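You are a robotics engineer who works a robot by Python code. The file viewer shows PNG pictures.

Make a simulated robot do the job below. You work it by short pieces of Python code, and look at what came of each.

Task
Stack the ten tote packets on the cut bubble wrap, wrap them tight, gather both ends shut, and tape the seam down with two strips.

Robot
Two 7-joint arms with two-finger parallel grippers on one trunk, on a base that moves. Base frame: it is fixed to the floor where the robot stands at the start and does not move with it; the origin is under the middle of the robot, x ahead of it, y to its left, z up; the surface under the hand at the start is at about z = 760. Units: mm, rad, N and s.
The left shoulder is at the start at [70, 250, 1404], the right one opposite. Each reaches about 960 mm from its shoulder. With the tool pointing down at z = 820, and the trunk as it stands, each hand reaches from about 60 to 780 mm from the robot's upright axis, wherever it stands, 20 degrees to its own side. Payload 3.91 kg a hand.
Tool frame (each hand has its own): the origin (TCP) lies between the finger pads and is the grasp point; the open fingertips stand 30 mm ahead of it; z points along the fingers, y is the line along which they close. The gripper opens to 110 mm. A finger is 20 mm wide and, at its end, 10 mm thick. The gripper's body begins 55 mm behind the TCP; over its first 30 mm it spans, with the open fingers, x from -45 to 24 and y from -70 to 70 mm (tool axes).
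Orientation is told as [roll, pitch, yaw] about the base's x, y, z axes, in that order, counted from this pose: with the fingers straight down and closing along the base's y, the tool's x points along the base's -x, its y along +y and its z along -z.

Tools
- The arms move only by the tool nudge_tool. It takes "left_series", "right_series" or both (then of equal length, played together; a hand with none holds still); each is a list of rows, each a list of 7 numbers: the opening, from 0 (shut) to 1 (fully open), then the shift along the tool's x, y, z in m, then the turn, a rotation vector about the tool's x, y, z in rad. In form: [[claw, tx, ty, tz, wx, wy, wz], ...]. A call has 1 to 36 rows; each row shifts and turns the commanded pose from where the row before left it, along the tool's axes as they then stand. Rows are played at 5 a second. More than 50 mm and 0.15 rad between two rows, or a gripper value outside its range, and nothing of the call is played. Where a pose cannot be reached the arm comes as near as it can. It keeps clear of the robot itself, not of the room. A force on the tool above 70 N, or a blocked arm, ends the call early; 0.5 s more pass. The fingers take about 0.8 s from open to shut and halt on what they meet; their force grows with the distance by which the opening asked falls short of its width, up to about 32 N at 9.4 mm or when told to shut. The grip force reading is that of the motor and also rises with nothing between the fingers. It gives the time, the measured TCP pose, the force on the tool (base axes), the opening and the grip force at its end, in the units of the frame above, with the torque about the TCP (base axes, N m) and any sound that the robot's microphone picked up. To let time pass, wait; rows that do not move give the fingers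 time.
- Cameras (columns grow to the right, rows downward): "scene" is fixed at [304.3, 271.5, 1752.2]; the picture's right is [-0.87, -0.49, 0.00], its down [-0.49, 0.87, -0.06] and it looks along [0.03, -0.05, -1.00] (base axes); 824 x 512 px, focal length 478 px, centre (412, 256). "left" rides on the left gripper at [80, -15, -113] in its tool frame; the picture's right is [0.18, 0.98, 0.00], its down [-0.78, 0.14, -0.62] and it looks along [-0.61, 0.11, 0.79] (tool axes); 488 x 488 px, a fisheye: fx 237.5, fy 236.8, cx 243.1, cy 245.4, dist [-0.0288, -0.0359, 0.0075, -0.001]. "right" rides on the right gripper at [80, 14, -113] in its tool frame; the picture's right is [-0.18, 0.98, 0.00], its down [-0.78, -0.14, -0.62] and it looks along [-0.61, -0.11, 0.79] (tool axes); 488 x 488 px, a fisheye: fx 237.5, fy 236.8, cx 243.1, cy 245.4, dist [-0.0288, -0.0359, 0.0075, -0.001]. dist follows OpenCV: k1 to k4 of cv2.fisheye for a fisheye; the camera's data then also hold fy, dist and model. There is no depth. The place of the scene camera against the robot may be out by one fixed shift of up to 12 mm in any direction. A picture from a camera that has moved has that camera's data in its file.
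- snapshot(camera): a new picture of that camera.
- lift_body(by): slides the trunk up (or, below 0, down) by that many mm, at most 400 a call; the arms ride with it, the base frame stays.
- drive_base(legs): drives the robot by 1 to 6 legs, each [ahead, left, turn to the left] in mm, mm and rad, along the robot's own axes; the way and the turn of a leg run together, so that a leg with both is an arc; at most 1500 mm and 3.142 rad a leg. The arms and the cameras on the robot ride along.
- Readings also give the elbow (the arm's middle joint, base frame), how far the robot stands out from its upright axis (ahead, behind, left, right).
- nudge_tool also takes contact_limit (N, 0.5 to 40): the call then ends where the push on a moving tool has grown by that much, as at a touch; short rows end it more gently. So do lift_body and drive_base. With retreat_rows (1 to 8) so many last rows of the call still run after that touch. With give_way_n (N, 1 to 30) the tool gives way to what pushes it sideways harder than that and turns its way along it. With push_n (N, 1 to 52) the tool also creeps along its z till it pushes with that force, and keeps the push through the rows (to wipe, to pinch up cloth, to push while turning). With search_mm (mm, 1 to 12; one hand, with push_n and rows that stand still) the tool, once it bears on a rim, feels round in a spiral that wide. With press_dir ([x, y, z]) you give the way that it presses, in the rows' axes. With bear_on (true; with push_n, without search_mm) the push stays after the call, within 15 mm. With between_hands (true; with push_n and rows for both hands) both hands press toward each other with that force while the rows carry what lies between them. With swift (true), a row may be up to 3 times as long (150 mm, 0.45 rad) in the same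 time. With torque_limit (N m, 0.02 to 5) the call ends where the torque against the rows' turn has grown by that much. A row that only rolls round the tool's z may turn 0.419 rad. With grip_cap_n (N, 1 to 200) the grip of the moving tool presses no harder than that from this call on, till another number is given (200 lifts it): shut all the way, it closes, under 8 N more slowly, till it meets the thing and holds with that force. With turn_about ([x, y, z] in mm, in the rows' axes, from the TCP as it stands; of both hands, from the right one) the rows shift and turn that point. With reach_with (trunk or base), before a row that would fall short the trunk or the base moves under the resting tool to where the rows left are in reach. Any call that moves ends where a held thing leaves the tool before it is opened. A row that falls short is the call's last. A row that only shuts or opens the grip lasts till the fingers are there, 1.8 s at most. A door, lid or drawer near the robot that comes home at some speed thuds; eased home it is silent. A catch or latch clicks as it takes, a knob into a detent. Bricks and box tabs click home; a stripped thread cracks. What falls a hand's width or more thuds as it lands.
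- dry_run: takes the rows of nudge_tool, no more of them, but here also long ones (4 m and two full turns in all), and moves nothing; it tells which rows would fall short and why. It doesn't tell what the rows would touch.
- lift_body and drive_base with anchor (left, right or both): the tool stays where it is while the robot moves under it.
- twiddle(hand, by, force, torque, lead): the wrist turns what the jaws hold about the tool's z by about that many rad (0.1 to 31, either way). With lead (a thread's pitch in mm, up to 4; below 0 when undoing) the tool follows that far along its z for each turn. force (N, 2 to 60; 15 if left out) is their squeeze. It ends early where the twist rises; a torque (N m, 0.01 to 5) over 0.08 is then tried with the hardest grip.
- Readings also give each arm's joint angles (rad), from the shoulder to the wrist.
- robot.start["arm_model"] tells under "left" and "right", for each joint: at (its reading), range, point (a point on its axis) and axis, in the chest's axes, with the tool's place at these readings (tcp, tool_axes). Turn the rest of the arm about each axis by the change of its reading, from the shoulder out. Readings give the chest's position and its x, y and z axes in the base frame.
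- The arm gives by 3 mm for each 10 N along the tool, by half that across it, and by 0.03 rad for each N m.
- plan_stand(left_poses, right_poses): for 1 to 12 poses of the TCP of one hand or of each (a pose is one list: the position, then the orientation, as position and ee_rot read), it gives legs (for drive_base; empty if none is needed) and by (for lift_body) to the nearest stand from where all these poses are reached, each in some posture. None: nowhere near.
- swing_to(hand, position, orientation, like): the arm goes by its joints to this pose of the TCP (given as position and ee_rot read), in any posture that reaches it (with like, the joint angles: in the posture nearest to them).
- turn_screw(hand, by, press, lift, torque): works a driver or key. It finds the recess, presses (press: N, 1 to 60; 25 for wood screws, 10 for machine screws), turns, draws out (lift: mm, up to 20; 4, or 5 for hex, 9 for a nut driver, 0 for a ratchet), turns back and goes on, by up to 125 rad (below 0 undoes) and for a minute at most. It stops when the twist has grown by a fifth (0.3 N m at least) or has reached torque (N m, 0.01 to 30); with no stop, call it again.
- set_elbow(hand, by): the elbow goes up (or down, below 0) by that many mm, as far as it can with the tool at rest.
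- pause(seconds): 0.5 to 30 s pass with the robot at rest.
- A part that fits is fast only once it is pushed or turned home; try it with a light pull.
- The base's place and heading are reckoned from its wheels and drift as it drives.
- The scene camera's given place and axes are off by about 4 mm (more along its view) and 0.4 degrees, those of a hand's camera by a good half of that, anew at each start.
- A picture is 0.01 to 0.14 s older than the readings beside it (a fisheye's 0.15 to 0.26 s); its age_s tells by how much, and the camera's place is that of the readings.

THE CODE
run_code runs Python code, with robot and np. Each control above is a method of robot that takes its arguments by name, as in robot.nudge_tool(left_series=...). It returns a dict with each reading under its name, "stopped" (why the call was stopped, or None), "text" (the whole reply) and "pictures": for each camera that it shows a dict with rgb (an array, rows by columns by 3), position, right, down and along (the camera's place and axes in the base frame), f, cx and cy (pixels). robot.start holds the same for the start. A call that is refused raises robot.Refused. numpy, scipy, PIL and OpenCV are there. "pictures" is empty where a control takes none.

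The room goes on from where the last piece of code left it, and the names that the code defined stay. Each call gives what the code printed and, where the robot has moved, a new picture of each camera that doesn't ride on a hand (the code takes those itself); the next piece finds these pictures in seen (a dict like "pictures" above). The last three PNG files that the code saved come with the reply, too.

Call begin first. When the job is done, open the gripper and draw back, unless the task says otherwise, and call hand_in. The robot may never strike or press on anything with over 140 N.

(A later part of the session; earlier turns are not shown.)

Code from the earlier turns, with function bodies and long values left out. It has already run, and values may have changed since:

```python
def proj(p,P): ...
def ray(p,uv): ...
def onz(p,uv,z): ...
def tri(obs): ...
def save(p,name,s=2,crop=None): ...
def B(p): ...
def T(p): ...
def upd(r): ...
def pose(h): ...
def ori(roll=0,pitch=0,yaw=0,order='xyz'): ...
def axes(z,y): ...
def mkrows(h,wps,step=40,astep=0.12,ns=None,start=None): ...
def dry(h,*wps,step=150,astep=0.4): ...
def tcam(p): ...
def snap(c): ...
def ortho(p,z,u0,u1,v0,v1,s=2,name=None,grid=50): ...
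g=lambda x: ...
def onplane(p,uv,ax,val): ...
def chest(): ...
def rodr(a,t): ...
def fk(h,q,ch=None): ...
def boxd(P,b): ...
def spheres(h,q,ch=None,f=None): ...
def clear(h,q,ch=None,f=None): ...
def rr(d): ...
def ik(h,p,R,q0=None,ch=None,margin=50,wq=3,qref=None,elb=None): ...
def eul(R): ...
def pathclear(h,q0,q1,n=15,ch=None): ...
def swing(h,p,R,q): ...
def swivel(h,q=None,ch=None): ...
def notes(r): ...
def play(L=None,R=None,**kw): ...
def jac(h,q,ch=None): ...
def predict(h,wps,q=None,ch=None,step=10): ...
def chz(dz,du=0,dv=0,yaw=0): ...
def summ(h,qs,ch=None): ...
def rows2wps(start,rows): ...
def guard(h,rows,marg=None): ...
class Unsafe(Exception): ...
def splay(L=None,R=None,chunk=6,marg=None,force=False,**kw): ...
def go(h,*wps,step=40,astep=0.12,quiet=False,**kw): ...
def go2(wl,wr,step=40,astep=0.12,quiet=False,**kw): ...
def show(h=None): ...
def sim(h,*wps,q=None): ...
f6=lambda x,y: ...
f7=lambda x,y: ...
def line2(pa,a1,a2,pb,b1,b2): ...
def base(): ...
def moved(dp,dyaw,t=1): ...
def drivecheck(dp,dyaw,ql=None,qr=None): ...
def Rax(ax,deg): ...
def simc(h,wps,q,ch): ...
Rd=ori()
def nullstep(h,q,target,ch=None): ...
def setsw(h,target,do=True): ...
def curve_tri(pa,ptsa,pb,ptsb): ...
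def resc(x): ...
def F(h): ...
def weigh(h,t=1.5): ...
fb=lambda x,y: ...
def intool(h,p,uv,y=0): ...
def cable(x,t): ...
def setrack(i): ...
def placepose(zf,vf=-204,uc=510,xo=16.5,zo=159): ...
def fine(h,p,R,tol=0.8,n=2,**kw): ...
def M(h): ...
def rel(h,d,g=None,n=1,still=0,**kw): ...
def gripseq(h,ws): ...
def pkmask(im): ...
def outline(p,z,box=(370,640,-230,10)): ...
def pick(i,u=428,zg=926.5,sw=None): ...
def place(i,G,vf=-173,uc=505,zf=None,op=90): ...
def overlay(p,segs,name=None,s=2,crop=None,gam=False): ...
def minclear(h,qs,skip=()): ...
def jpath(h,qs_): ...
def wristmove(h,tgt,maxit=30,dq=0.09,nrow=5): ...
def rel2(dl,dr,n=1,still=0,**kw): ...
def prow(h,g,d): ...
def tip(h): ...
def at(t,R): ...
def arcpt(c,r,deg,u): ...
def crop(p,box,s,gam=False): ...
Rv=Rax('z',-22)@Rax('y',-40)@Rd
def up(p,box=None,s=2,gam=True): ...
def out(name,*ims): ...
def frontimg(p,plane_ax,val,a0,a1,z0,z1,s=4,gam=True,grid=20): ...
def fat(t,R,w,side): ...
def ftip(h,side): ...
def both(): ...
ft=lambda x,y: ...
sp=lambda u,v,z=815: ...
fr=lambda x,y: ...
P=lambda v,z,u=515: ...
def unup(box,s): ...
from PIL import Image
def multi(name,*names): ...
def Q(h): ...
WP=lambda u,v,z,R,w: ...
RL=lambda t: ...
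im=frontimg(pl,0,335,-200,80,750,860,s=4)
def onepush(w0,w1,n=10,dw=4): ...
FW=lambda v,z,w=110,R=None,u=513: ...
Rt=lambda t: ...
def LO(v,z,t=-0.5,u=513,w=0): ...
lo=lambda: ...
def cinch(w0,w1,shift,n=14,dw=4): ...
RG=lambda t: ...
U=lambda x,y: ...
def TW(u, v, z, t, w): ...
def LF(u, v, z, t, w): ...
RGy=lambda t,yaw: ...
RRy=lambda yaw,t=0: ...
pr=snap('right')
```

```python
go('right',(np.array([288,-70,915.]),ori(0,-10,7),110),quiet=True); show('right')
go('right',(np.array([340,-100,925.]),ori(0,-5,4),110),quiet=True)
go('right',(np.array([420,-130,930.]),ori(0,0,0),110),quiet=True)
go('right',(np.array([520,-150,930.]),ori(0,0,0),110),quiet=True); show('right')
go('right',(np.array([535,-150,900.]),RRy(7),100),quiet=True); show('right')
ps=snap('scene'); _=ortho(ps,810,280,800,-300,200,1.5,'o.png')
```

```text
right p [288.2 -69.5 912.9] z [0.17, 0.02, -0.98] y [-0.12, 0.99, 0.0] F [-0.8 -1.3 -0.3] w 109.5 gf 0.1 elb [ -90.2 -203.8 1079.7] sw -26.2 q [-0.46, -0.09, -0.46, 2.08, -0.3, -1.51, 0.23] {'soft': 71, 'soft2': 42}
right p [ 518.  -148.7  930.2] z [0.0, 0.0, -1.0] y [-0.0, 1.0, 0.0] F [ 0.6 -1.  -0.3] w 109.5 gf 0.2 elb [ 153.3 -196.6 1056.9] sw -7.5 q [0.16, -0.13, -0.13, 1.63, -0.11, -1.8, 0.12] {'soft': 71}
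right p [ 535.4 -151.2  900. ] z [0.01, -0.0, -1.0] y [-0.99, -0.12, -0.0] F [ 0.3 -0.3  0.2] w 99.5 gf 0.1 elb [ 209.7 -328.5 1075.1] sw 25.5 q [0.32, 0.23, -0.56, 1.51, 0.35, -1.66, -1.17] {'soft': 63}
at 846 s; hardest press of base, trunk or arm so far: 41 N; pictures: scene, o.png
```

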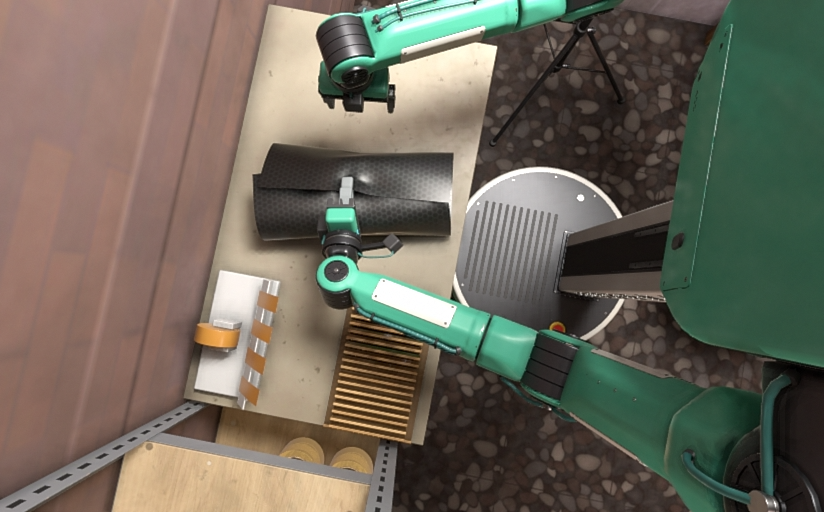

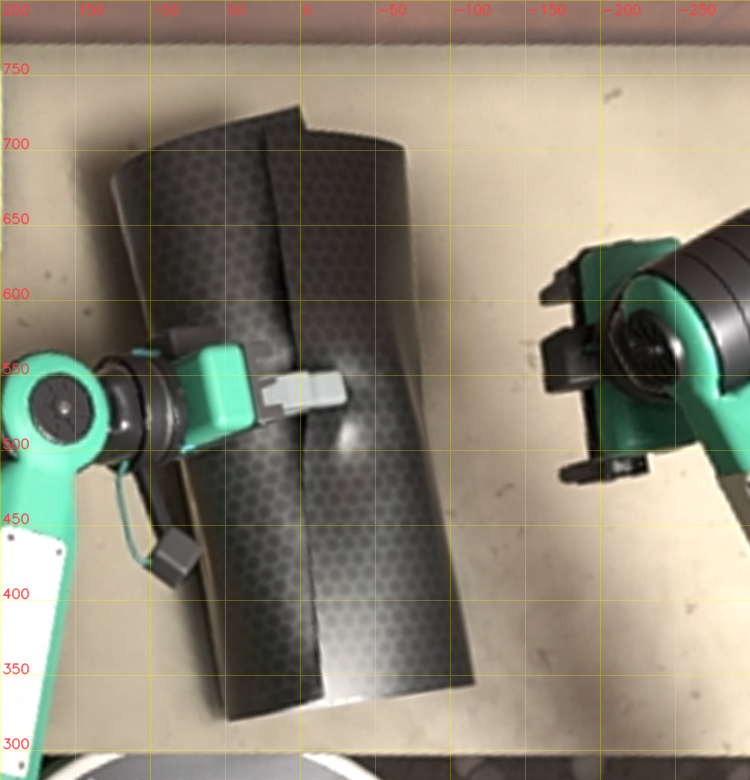

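```python
import inspect
show('left'); show('right')
ps=snap('scene'); pl=snap('left'); pr=snap('right')
ortho(ps,835,250,800,-300,250,1.6,'o1.png',grid=50)
save(pl,'l.png',2); save(pr,'r.png',2)
```

```text
left p [530.8  15.7 867.7] z [0.18, -0.86, -0.47] y [-0.1, 0.46, -0.88] F [ 0.8  0.6 -0.8] w 3.4 gf 27.4 elb [ 139.8  239.2 1047. ] sw -0.1 q [0.12, -0.02, -0.16, 1.25, 1.11, -1.16, -0.0] {'rack': 70, 'divid': 70}
right p [ 535.4 -151.2  900. ] z [0.01, -0.0, -1.0] y [-0.99, -0.12, -0.0] F [ 0.3 -0.3  0.2] w 99.5 gf 0.1 elb [ 209.7 -328.5 1075.1] sw 25.5 q [0.32, 0.23, -0.56, 1.51, 0.35, -1.66, -1.17] {'soft': 63}
at 846 s; hardest press of base, trunk or arm so far: 41 N; pictures: o1.png, l.png, r.png
```

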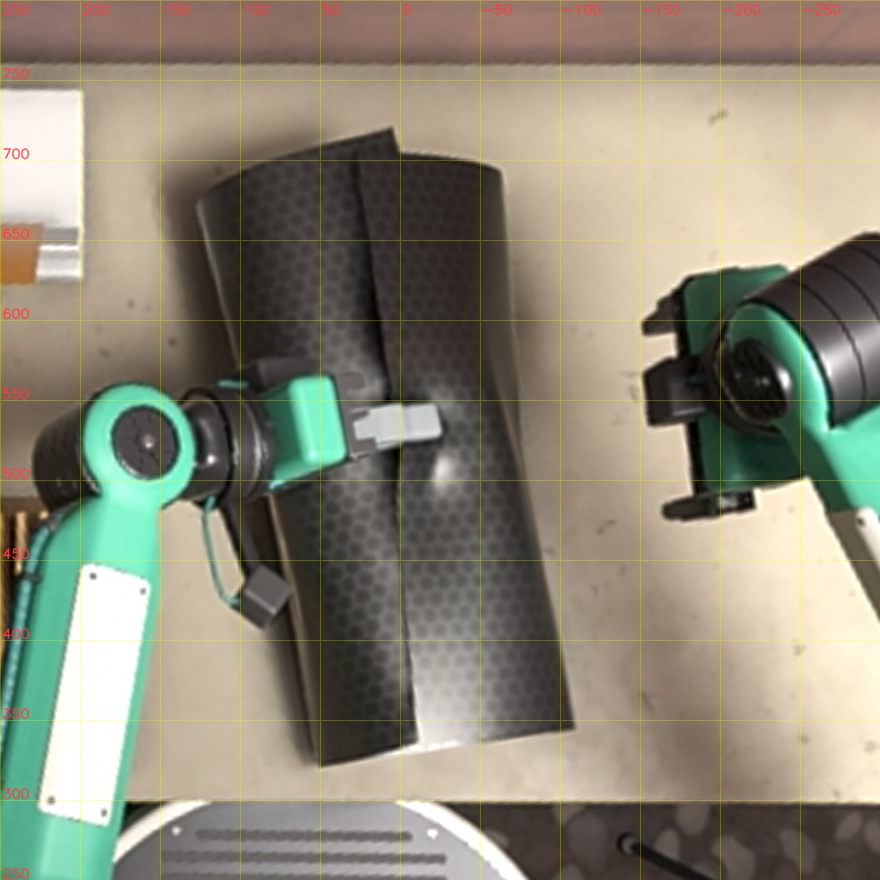

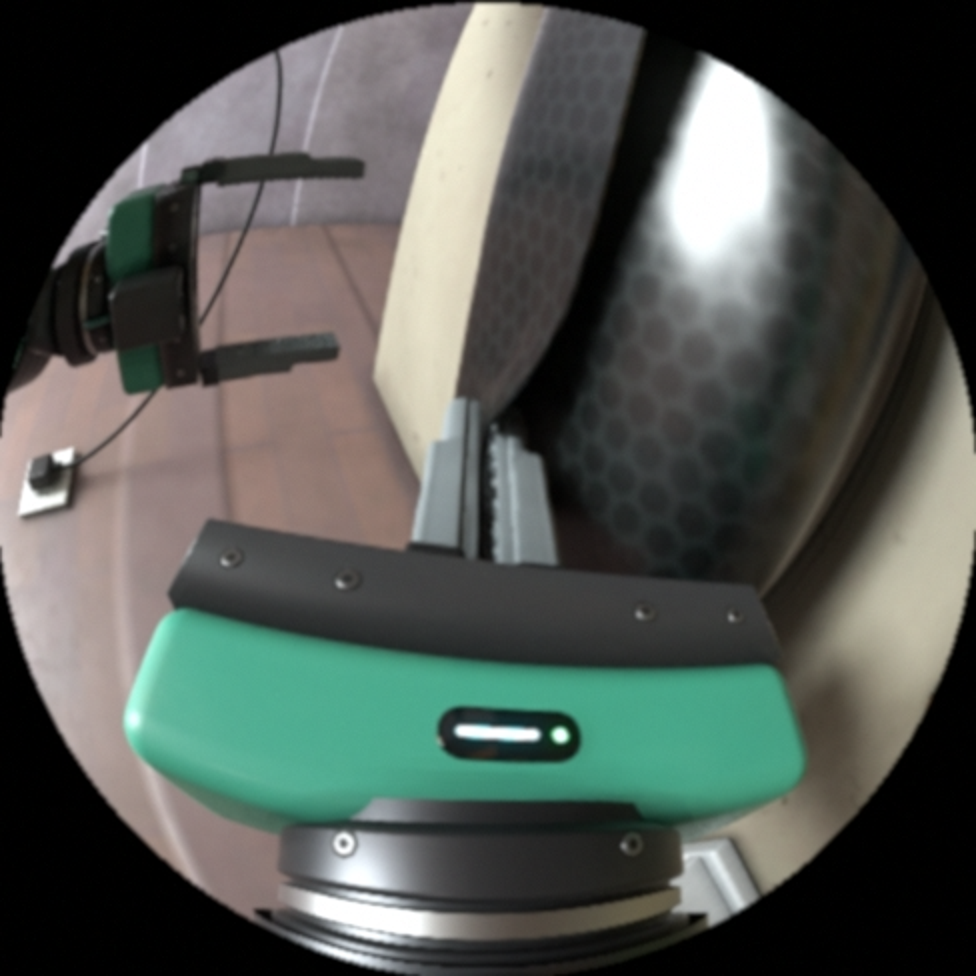

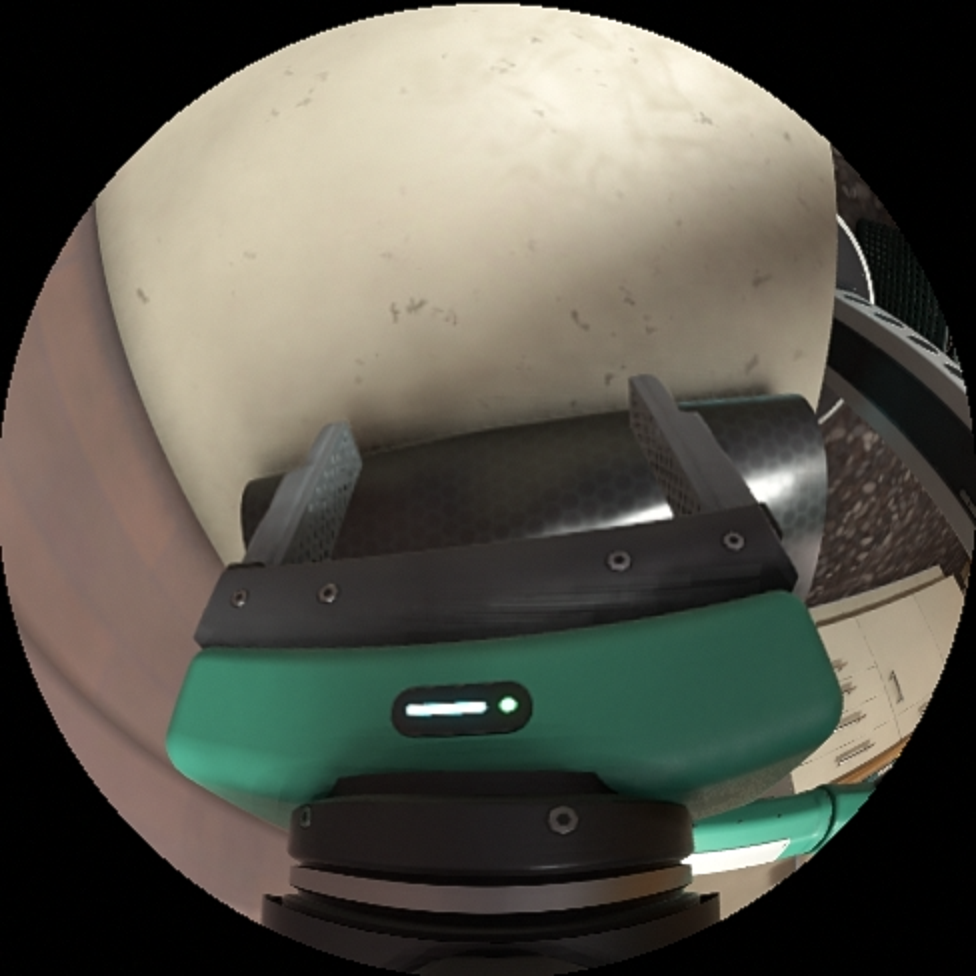

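```python
print(Rd, ori(0,-35,0))
Rf=lambda t,yaw: Rax('z',yaw)@Rax('y',-t)@Rd
print(np.round(Rf(35,20),2))
for yaw in (10,20,30):
  for t in (25,35,45):
    print(yaw,t); sim('right',(np.array([450,-150,930.]),Rf(0,50),100),(np.array([340,-70,900.]),Rf(t,yaw),100))
```

```text
[[-1.  0.  0.]
 [ 0.  1.  0.]
 [ 0.  0. -1.]] [[-0.8  0.   0.6]
 [ 0.   1.   0. ]
 [-0.6  0.  -0.8]]
[[-0.8 -0.3  0.5]
 [-0.3  0.9  0.2]
 [-0.6  0.  -0.8]]
10 25
right {'soft': 58, 'soft2': 40, 'cable': 117} lim [0.69, 0.3, 2.01, 0.51, 2.51, 0.18, 1.83] q [-0.46, -0.1, -0.4, 2.0, -0.32, -1.17, 0.15] elb [ -90.2 -202.1 1079.6] -27.3
10 35
right {'soft': 56, 'soft2': 27, 'cable': 117} lim [0.61, 0.29, 2.01, 0.5, 2.5, 0.18, 1.83] q [-0.54, -0.11, -0.37, 2.0, -0.37, -0.91, 0.14] elb [-119.  -199.  1094.2] -33.3
10 45
right {'soft': 53, 'soft2': 17, 'cable': 117} lim [0.54, 0.26, 2.01, 0.5, 2.47, 0.18, 1.83] q [-0.62, -0.15, -0.33, 1.97, -0.39, -0.63, 0.12] elb [-142.7 -187.  1110.2] -41.2
20 25
right {'soft': 57, 'soft2': 28, 'cable': 117} lim [0.71, 0.35, 2.01, 0.5, 2.51, 0.18, 1.83] q [-0.44, -0.05, -0.4, 2.01, -0.2, -1.18, -0.01] elb [ -83.6 -224.2 1074.4] -22.0
20 35
right {'soft': 54, 'soft2': 15, 'cable': 117} lim [0.63, 0.35, 2.01, 0.49, 2.51, 0.18, 1.83] q [-0.52, -0.05, -0.37, 2.01, -0.2, -0.93, -0.04] elb [-112.1 -225.5 1087.5] -26.3
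20 45
right {'soft': 51, 'soft2': 6, 'cable': 117} lim [0.57, 0.35, 2.01, 0.49, 2.51, 0.18, 1.83] q [-0.58, -0.05, -0.34, 1.99, -0.16, -0.66, -0.1] elb [-134.5 -223.9 1100.1] -31.2
30 25
right {'soft': 55, 'soft2': 13, 'cable': 117} lim [0.74, 0.41, 2.01, 0.5, 2.51, 0.18, 1.83] q [-0.41, 0.01, -0.4, 2.02, -0.09, -1.2, -0.17] elb [ -74.2 -246.  1069.7] -16.3
30 35
right {'soft': 51, 'soft2': 1, 'cable': 117} lim [0.66, 0.42, 2.01, 0.49, 2.51, 0.18, 1.83] q [-0.49, 0.02, -0.37, 2.02, -0.03, -0.96, -0.22] elb [-101.5 -251.5 1081.3] -18.8
30 45
right {'soft': 48, 'soft2': -8, 'cable': 117} lim [0.61, 0.44, 2.01, 0.49, 2.51, 0.18, 1.83] q [-0.55, 0.03, -0.34, 2.0, 0.06, -0.7, -0.3] elb [-121.7 -258.7 1091.6] -20.6
at 846 s; hardest press of base, trunk or arm so far: 41 N; pictures: none, as the robot has not moved
```

```python
def PF(a,b,z,O=(520,5),yaw=11.7):
    c,s=np.cos(np.radians(yaw)),np.sin(np.radians(yaw))
    return np.array([O[0]+a*c-b*s,O[1]+a*s+b*c,z],float)
notes(upd(robot.set_elbow(hand='right',by=-25)))
show('right')
Rn=RRy(11.7)
wp=[(PF(0,-125,880),Rn,110),(PF(0,-118,804),Rn,110)]
sim('right',*wp)
go('right',*wp)
fine('right',wp[-1][0],Rn)
pr=snap('right'); ps=snap('scene')
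out('a.png',up(pr),ortho(ps,835,250,800,-250,250,1.7))
```

```text
right p [ 535.7 -149.7  900.7] z [0.0, 0.0, -1.0] y [-0.99, -0.12, -0.0] F [-0.6  0.6 -0.2] w 99.5 gf 0.1 elb [ 189.5 -293.2 1064.2] sw 14.7 q [0.26, 0.12, -0.4, 1.51, 0.21, -1.7, -1.3] {'soft': 70}
right {'soft': 70, 'soft2': 90} lim [1.41, 0.43, 2.09, 1.01, 2.66, 0.31, 1.65] q [0.32, 0.03, -0.48, 1.14, 0.17, -1.42, -1.35] elb [ 211.6 -255.9 1069.4] 13.4
right p [ 544.9 -113.4  801.6] z [-0.0, -0.0, -1.0] y [-0.98, -0.2, 0.0] F [ 0.1 -0.1  0.1] w 109.5 gf 0.1 elb [ 207.3 -261.3 1072.8] sw 14.4 q [0.32, 0.05, -0.49, 1.16, 0.19, -1.42, -1.34] {'soft': 71}
at 849 s; hardest press of base, trunk or arm so far: 41 N; pictures: scene, a.png
```

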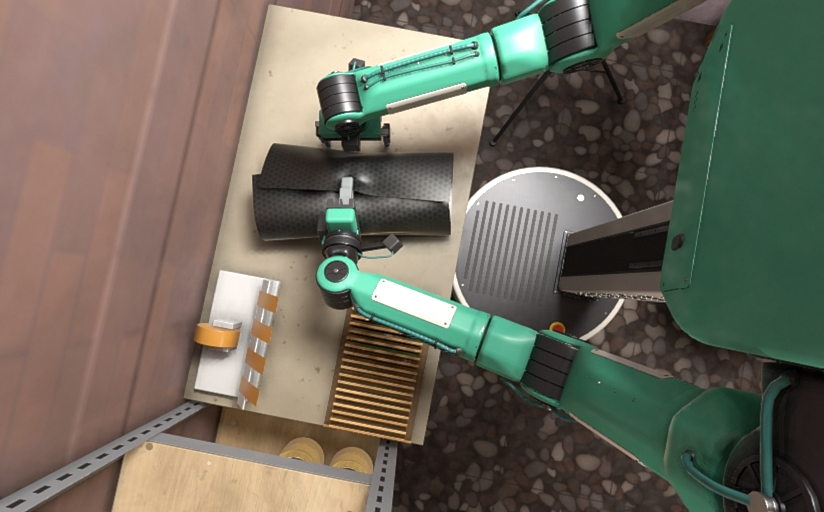

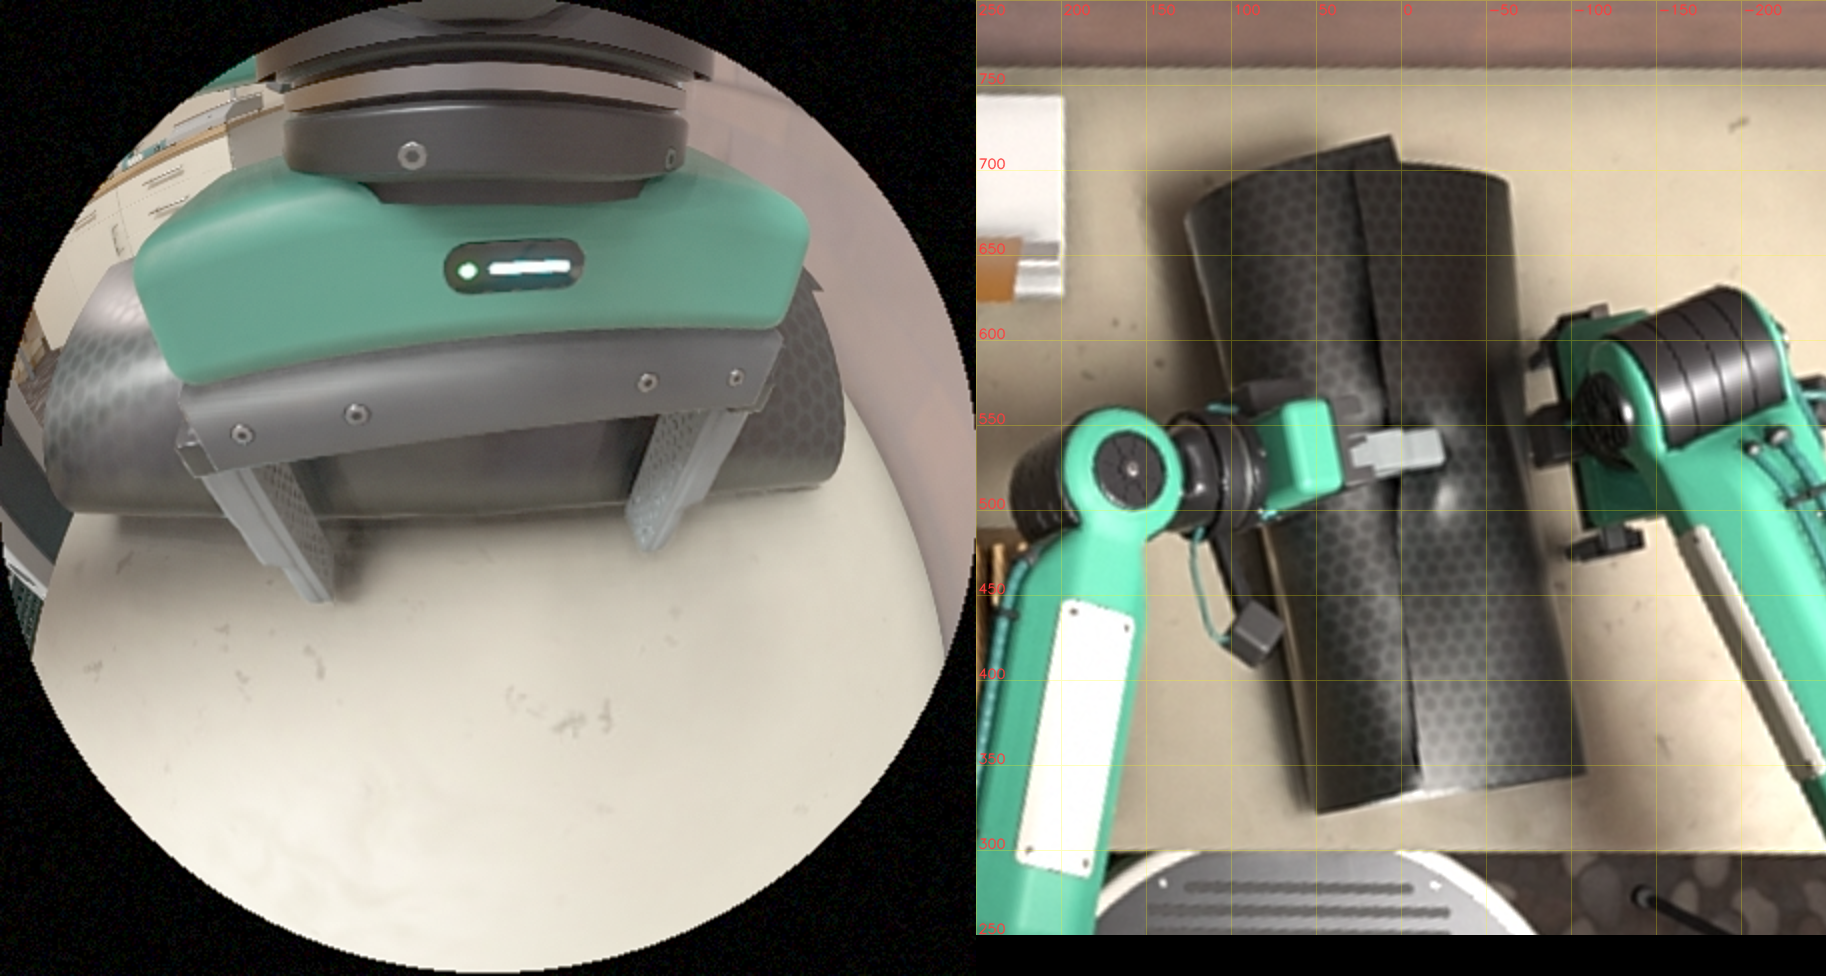

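```python
for x,y in [(75,513),(150,517),(250,521),(350,518),(450,514),(550,508),(620,503),(720,494),(780,490),(825,484)]:
    print((x,y),onz(pr,*U(x,y),766) if True else 0)
im=ortho(pr,764,300,760,-200,0,2.0); Image.fromarray(g(im)).save('a.png')
```

```text
Traceback (most recent call last):
  File "code182", line 2, in <module>
    print((x,y),onz(pr,*U(x,y),766) if True else 0)
                ~~~^^^^^^^^^^^^^^^^
TypeError: onz() takes 3 positional arguments but 4 were given
at 849 s; hardest press of base, trunk or arm so far: 41 N; pictures: none, as the robot has not moved
```

```python
for x,y in [(75,513),(150,517),(250,521),(350,518),(450,514),(550,508),(620,503),(720,494),(780,490),(825,484)]:
    print((x,y),onz(pr,U(x,y),766))
im=ortho(pr,764,300,760,-200,0,2.0); Image.fromarray(g(im)).save('a.png')
```

```text
(75, 513) [310. -96. 766.]
(150, 517) [382.3 -94.2 766. ]
(250, 521) [444.6 -92.9 766. ]
(350, 518) [490.3 -89.5 766. ]
(450, 514) [530.3 -86.5 766. ]
(550, 508) [569.1 -83.  766. ]
(620, 503) [597.9 -80.3 766. ]
(720, 494) [645.4 -75.3 766. ]
(780, 490) [680.5 -72.7 766. ]
(825, 484) [713.7 -68.6 766. ]
at 849 s; hardest press of base, trunk or arm so far: 41 N; pictures: a.png
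```

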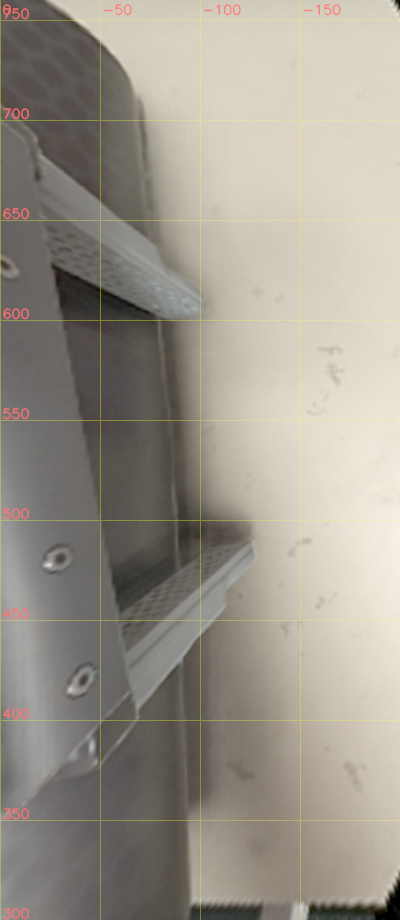

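```python
for n in ('RL0','RLp','RLq','RR'):
    print(n,np.round(globals()[n],2).tolist())
print(tip('left'),pose('right')[0])
```

```text
RL0 [[-0.04, -1.0, 0.0], [-1.0, 0.04, 0.0], [-0.0, 0.0, -1.0]]
RLp [[-0.02, -1.0, -0.02], [-0.74, 0.03, -0.67], [0.67, -0.0, -0.74]]
RLq [[-0.04, -1.0, -0.04], [-0.74, 0.06, -0.67], [0.67, -0.0, -0.74]]
RR [[-0.03, -1.0, 0.0], [-1.0, 0.03, 0.0], [0.0, 0.0, -1.0]]
[536.2  -9.7 853.5] [ 545.3 -108.7  804.2]
at 849 s; hardest press of base, trunk or arm so far: 41 N; pictures: none, as the robot has not moved
```

```python
SF=lambda a,b,z: PF(a,b,z,O=(520,-81.3),yaw=5)
Rn=RRy(5)
go('right',(SF(0,-32,802),Rn,110),quiet=True)
fine('right',SF(0,-32,801),Rn)
def Fm(h,t=0.6):
    notes(upd(robot.pause(seconds=t))); return np.round(F(h),2),np.round(M(h))
print(Fm('right'))
for b in (-24,-19,-15):
    go('right',(SF(0,b,801),Rn,110),quiet=True)
    print(b,pose('right')[0],Fm('right'),np.round(F('left'),2))
pr=snap('right'); ps=snap('scene')
out('a.png',up(pr),ortho(ps,835,250,800,-250,250,1.7))
```

```text
(array([ 0.2,  0.5, -0.3]), array([ 22., -60.,   0.]))
-24 [ 523.1 -106.5  801.4] (array([-0.4,  0.9, -0.6]), array([ -6., -19.,   0.])) [ 0.1 -1.   0.4]
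-19 [521.3 -97.9 801.8] (array([ 1. ,  0.3, -0.9]), array([32., 32.,  0.])) [ 0.2 -0.1  0.2]
-15 [521.5 -95.3 798.2] (array([ 0.2, -0.4, -0.7]), array([-32.,   0., -20.])) [ 0.3 -0.5 -0.7]
at 856 s; hardest press of base, trunk or arm so far: 41 N; pictures: scene, a.png
```

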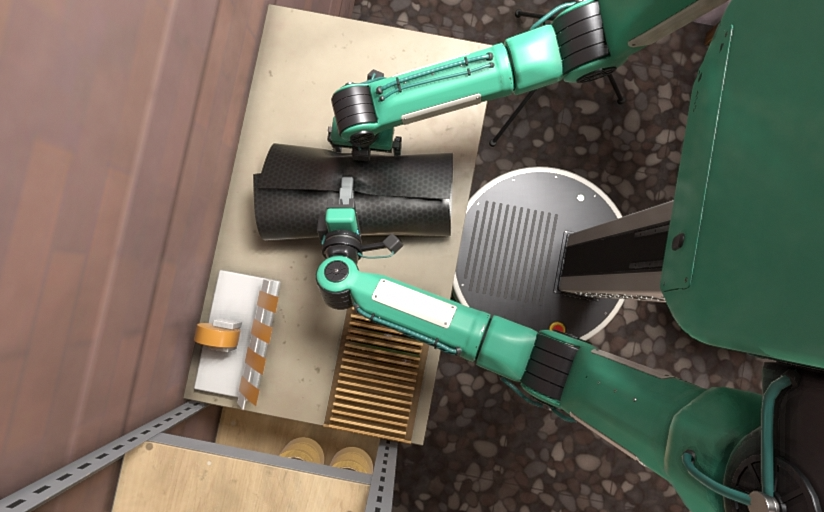

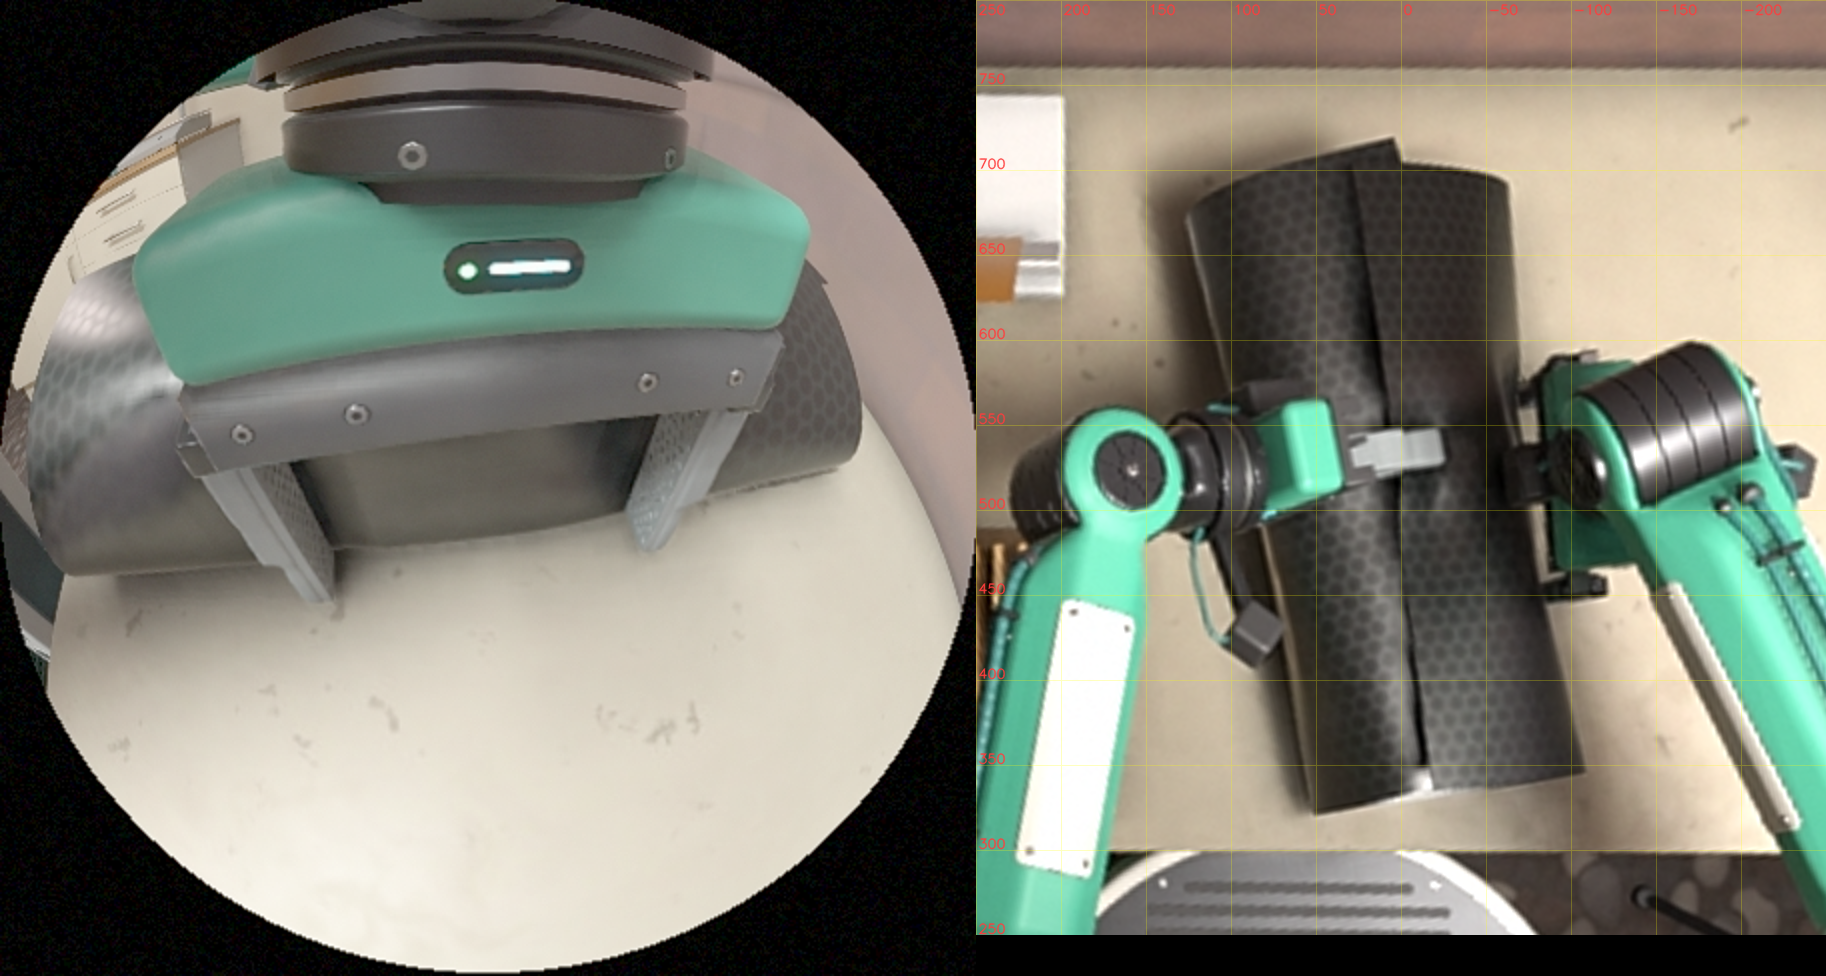

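```python
p,R=pose('left')
play(L=[prow('left',10,(0,0,4)),prow('left',16,(0,0,4)),prow('left',16,(0,0,0))])
p,R=pose('left')
go('left',(p-R[:,2]*25+np.array([0,0,2]),R,16),(p-R[:,2]*60+np.array([0,0,5]),R,16),step=12)
pl=snap('left'); ps=snap('scene')
out('a.png',up(pl),ortho(ps,835,250,800,-250,250,1.7))
```

```text
left p [519.   69.3 908.4] z [0.18, -0.86, -0.47] y [-0.1, 0.46, -0.88] F [-0.2 -1.1 -0.3] w 16.1 gf 0.0 elb [ 115.6  272.9 1045.6] sw 6.0 q [0.07, 0.06, -0.12, 1.44, 1.15, -1.25, 0.09] {}
at 859 s; hardest press of base, trunk or arm so far: 41 N; pictures: scene, a.png
```

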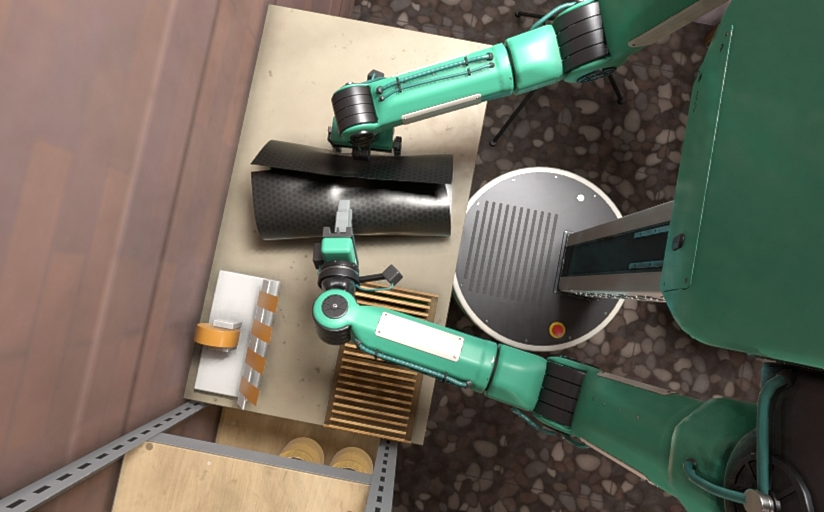

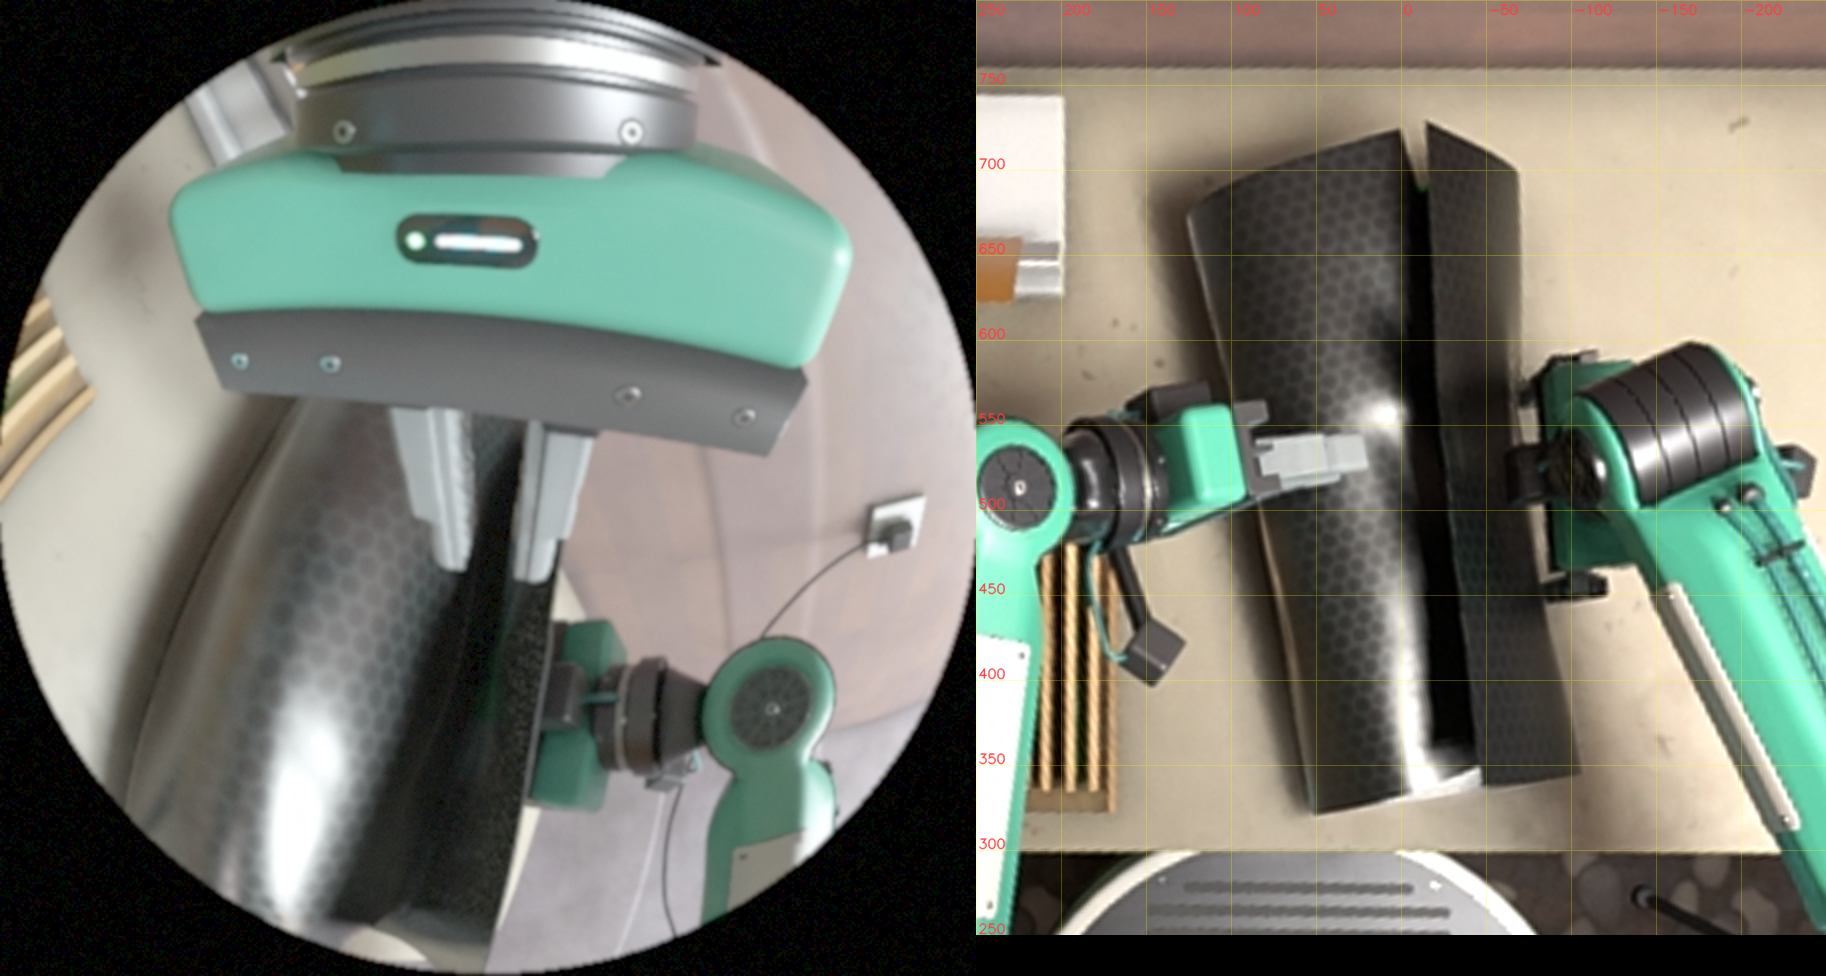

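```python
wp=[(np.array([470,70,960.]),RGy(20,0),60),(np.array([380,20,940.]),Rv,100),(np.array([310,-20,905.]),Rv,100)]
sim('left',*wp)
go('left',*wp)
pl=snap('left')
print(pl['position'])
out('a.png',up(pl),frontimg(pl,0,420,-150,110,750,900,3.5))
```

```text
left {'rack': 104, 'divid': 104, 'tape': 81} lim [0.88, 0.46, 1.66, 0.5, 1.72, 0.34, 2.35] q [-0.28, 0.22, -0.91, 1.94, -0.48, -1.01, 0.65] elb [ -26.1  321.7 1061.7] -8.8
left p [309.9 -22.2 904.7] z [0.6, -0.24, -0.76] y [0.37, 0.93, -0.0] F [-0.1  0.   0.3] w 99.4 gf 0.1 elb [ -27.3  323.3 1059.8] sw -9.7 q [-0.28, 0.22, -0.91, 1.93, -0.5, -1.0, 0.65] {}
[181.   15.3 939.5]
at 865 s; hardest press of base, trunk or arm so far: 41 N; pictures: scene, a.png
```

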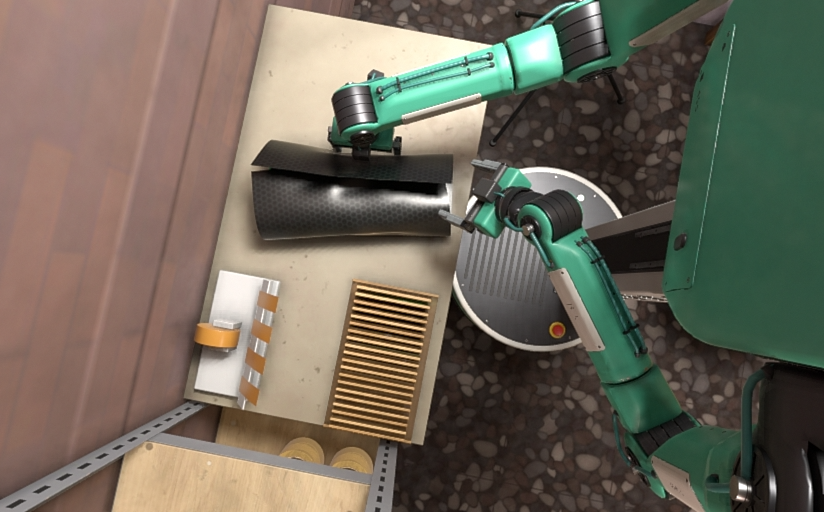

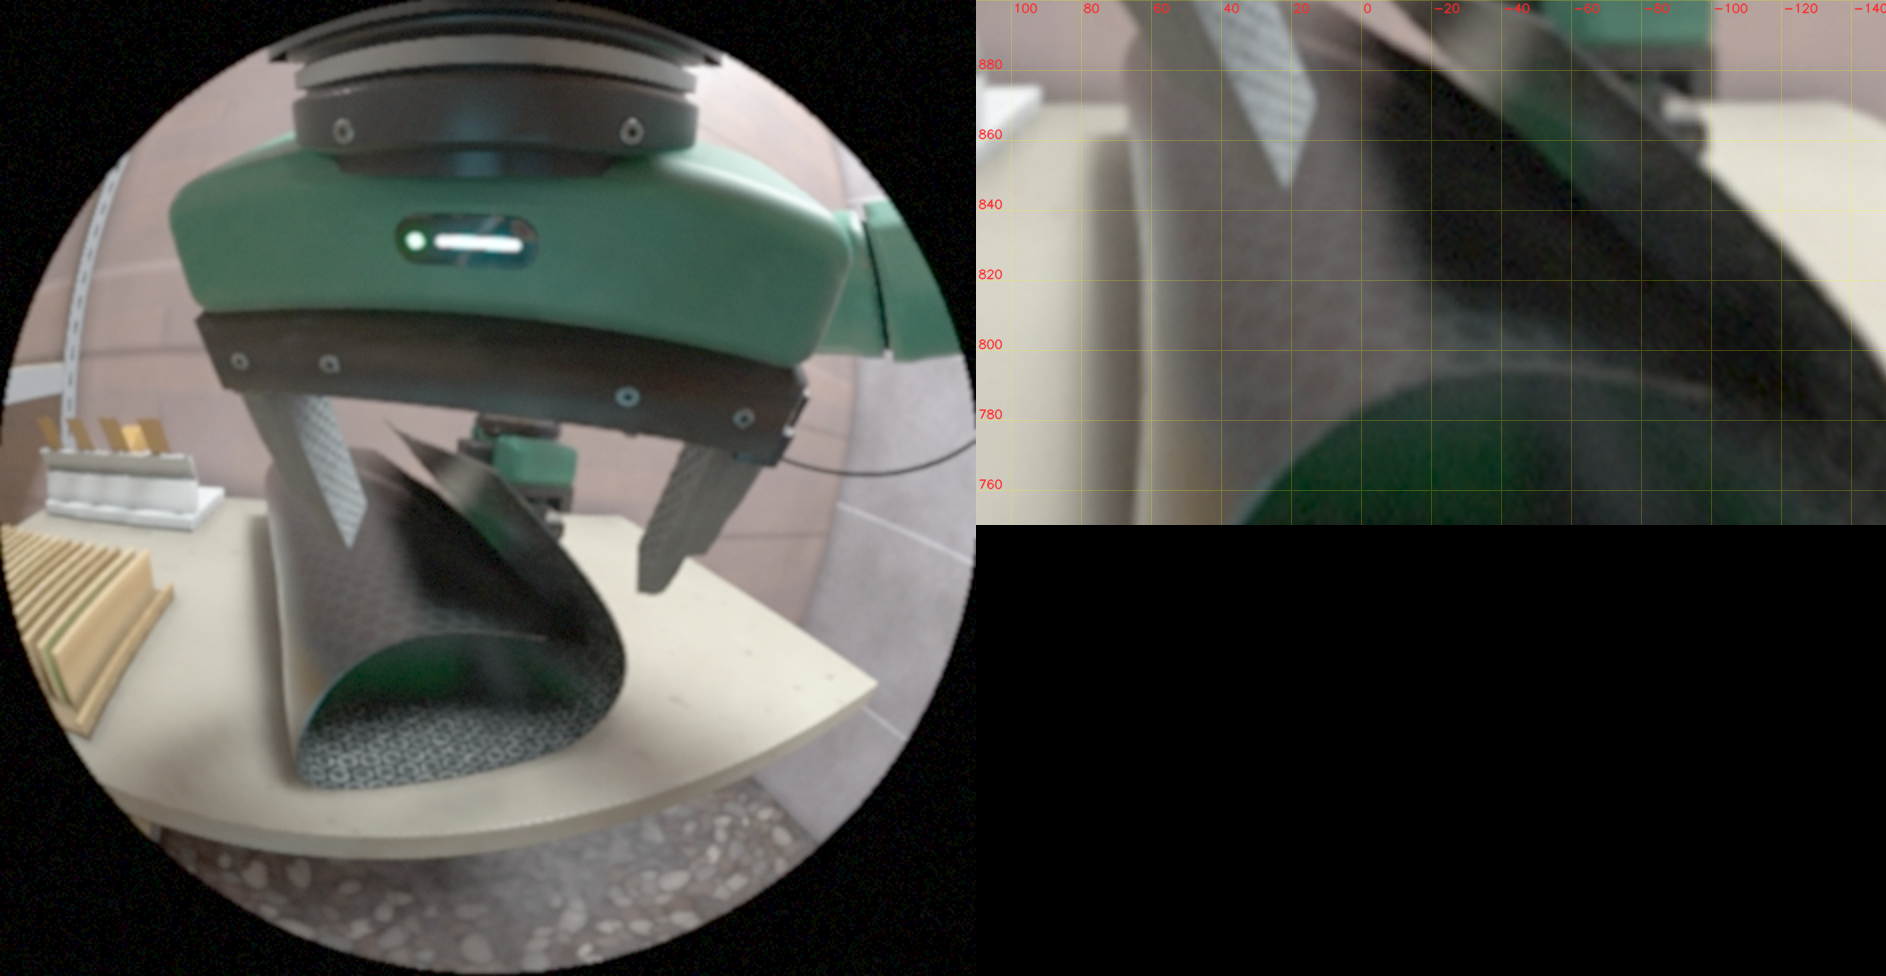

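```python
wp=[(np.array([275,-45,900.]),Rv,100),(np.array([272,-45,850.]),Rv,100)]
sim('left',*wp)
go('left',*wp)
ims=[snap('left') for i in range(4)]
pl=dict(ims[0]); pl['rgb']=np.mean([i['rgb'] for i in ims],0).astype(np.uint8)
def br(im,gm=0.5): return (255*(im/255.)**gm).astype(np.uint8)
print(pl['position'])
out('a.png',up(pl),br(ortho(pl,764,290,520,-150,100,3.4),0.55))
out('b.png',frontimg(pl,0,420,-150,110,750,900,3.5),frontimg(pl,0,333,-150,110,750,900,3.5))
```

```text
left {} lim [0.81, 0.57, 1.62, 0.58, 2.23, 1.0, 2.23] q [-0.33, 0.17, -0.93, 1.77, -0.63, -0.88, 0.77] elb [ -48.7  299.9 1064.9] -18.8
left p [271.7 -44.6 849.2] z [0.6, -0.24, -0.76] y [0.37, 0.93, 0.0] F [ 0.  -0.2  0.2] w 99.4 gf 0.1 elb [ -48.9  301.3 1067.4] sw -19.5 q [-0.34, 0.17, -0.94, 1.77, -0.65, -0.88, 0.78] {}
[142.2  -8.5 884. ]
at 867 s; hardest press of base, trunk or arm so far: 41 N; pictures: scene, a.png, b.png
```

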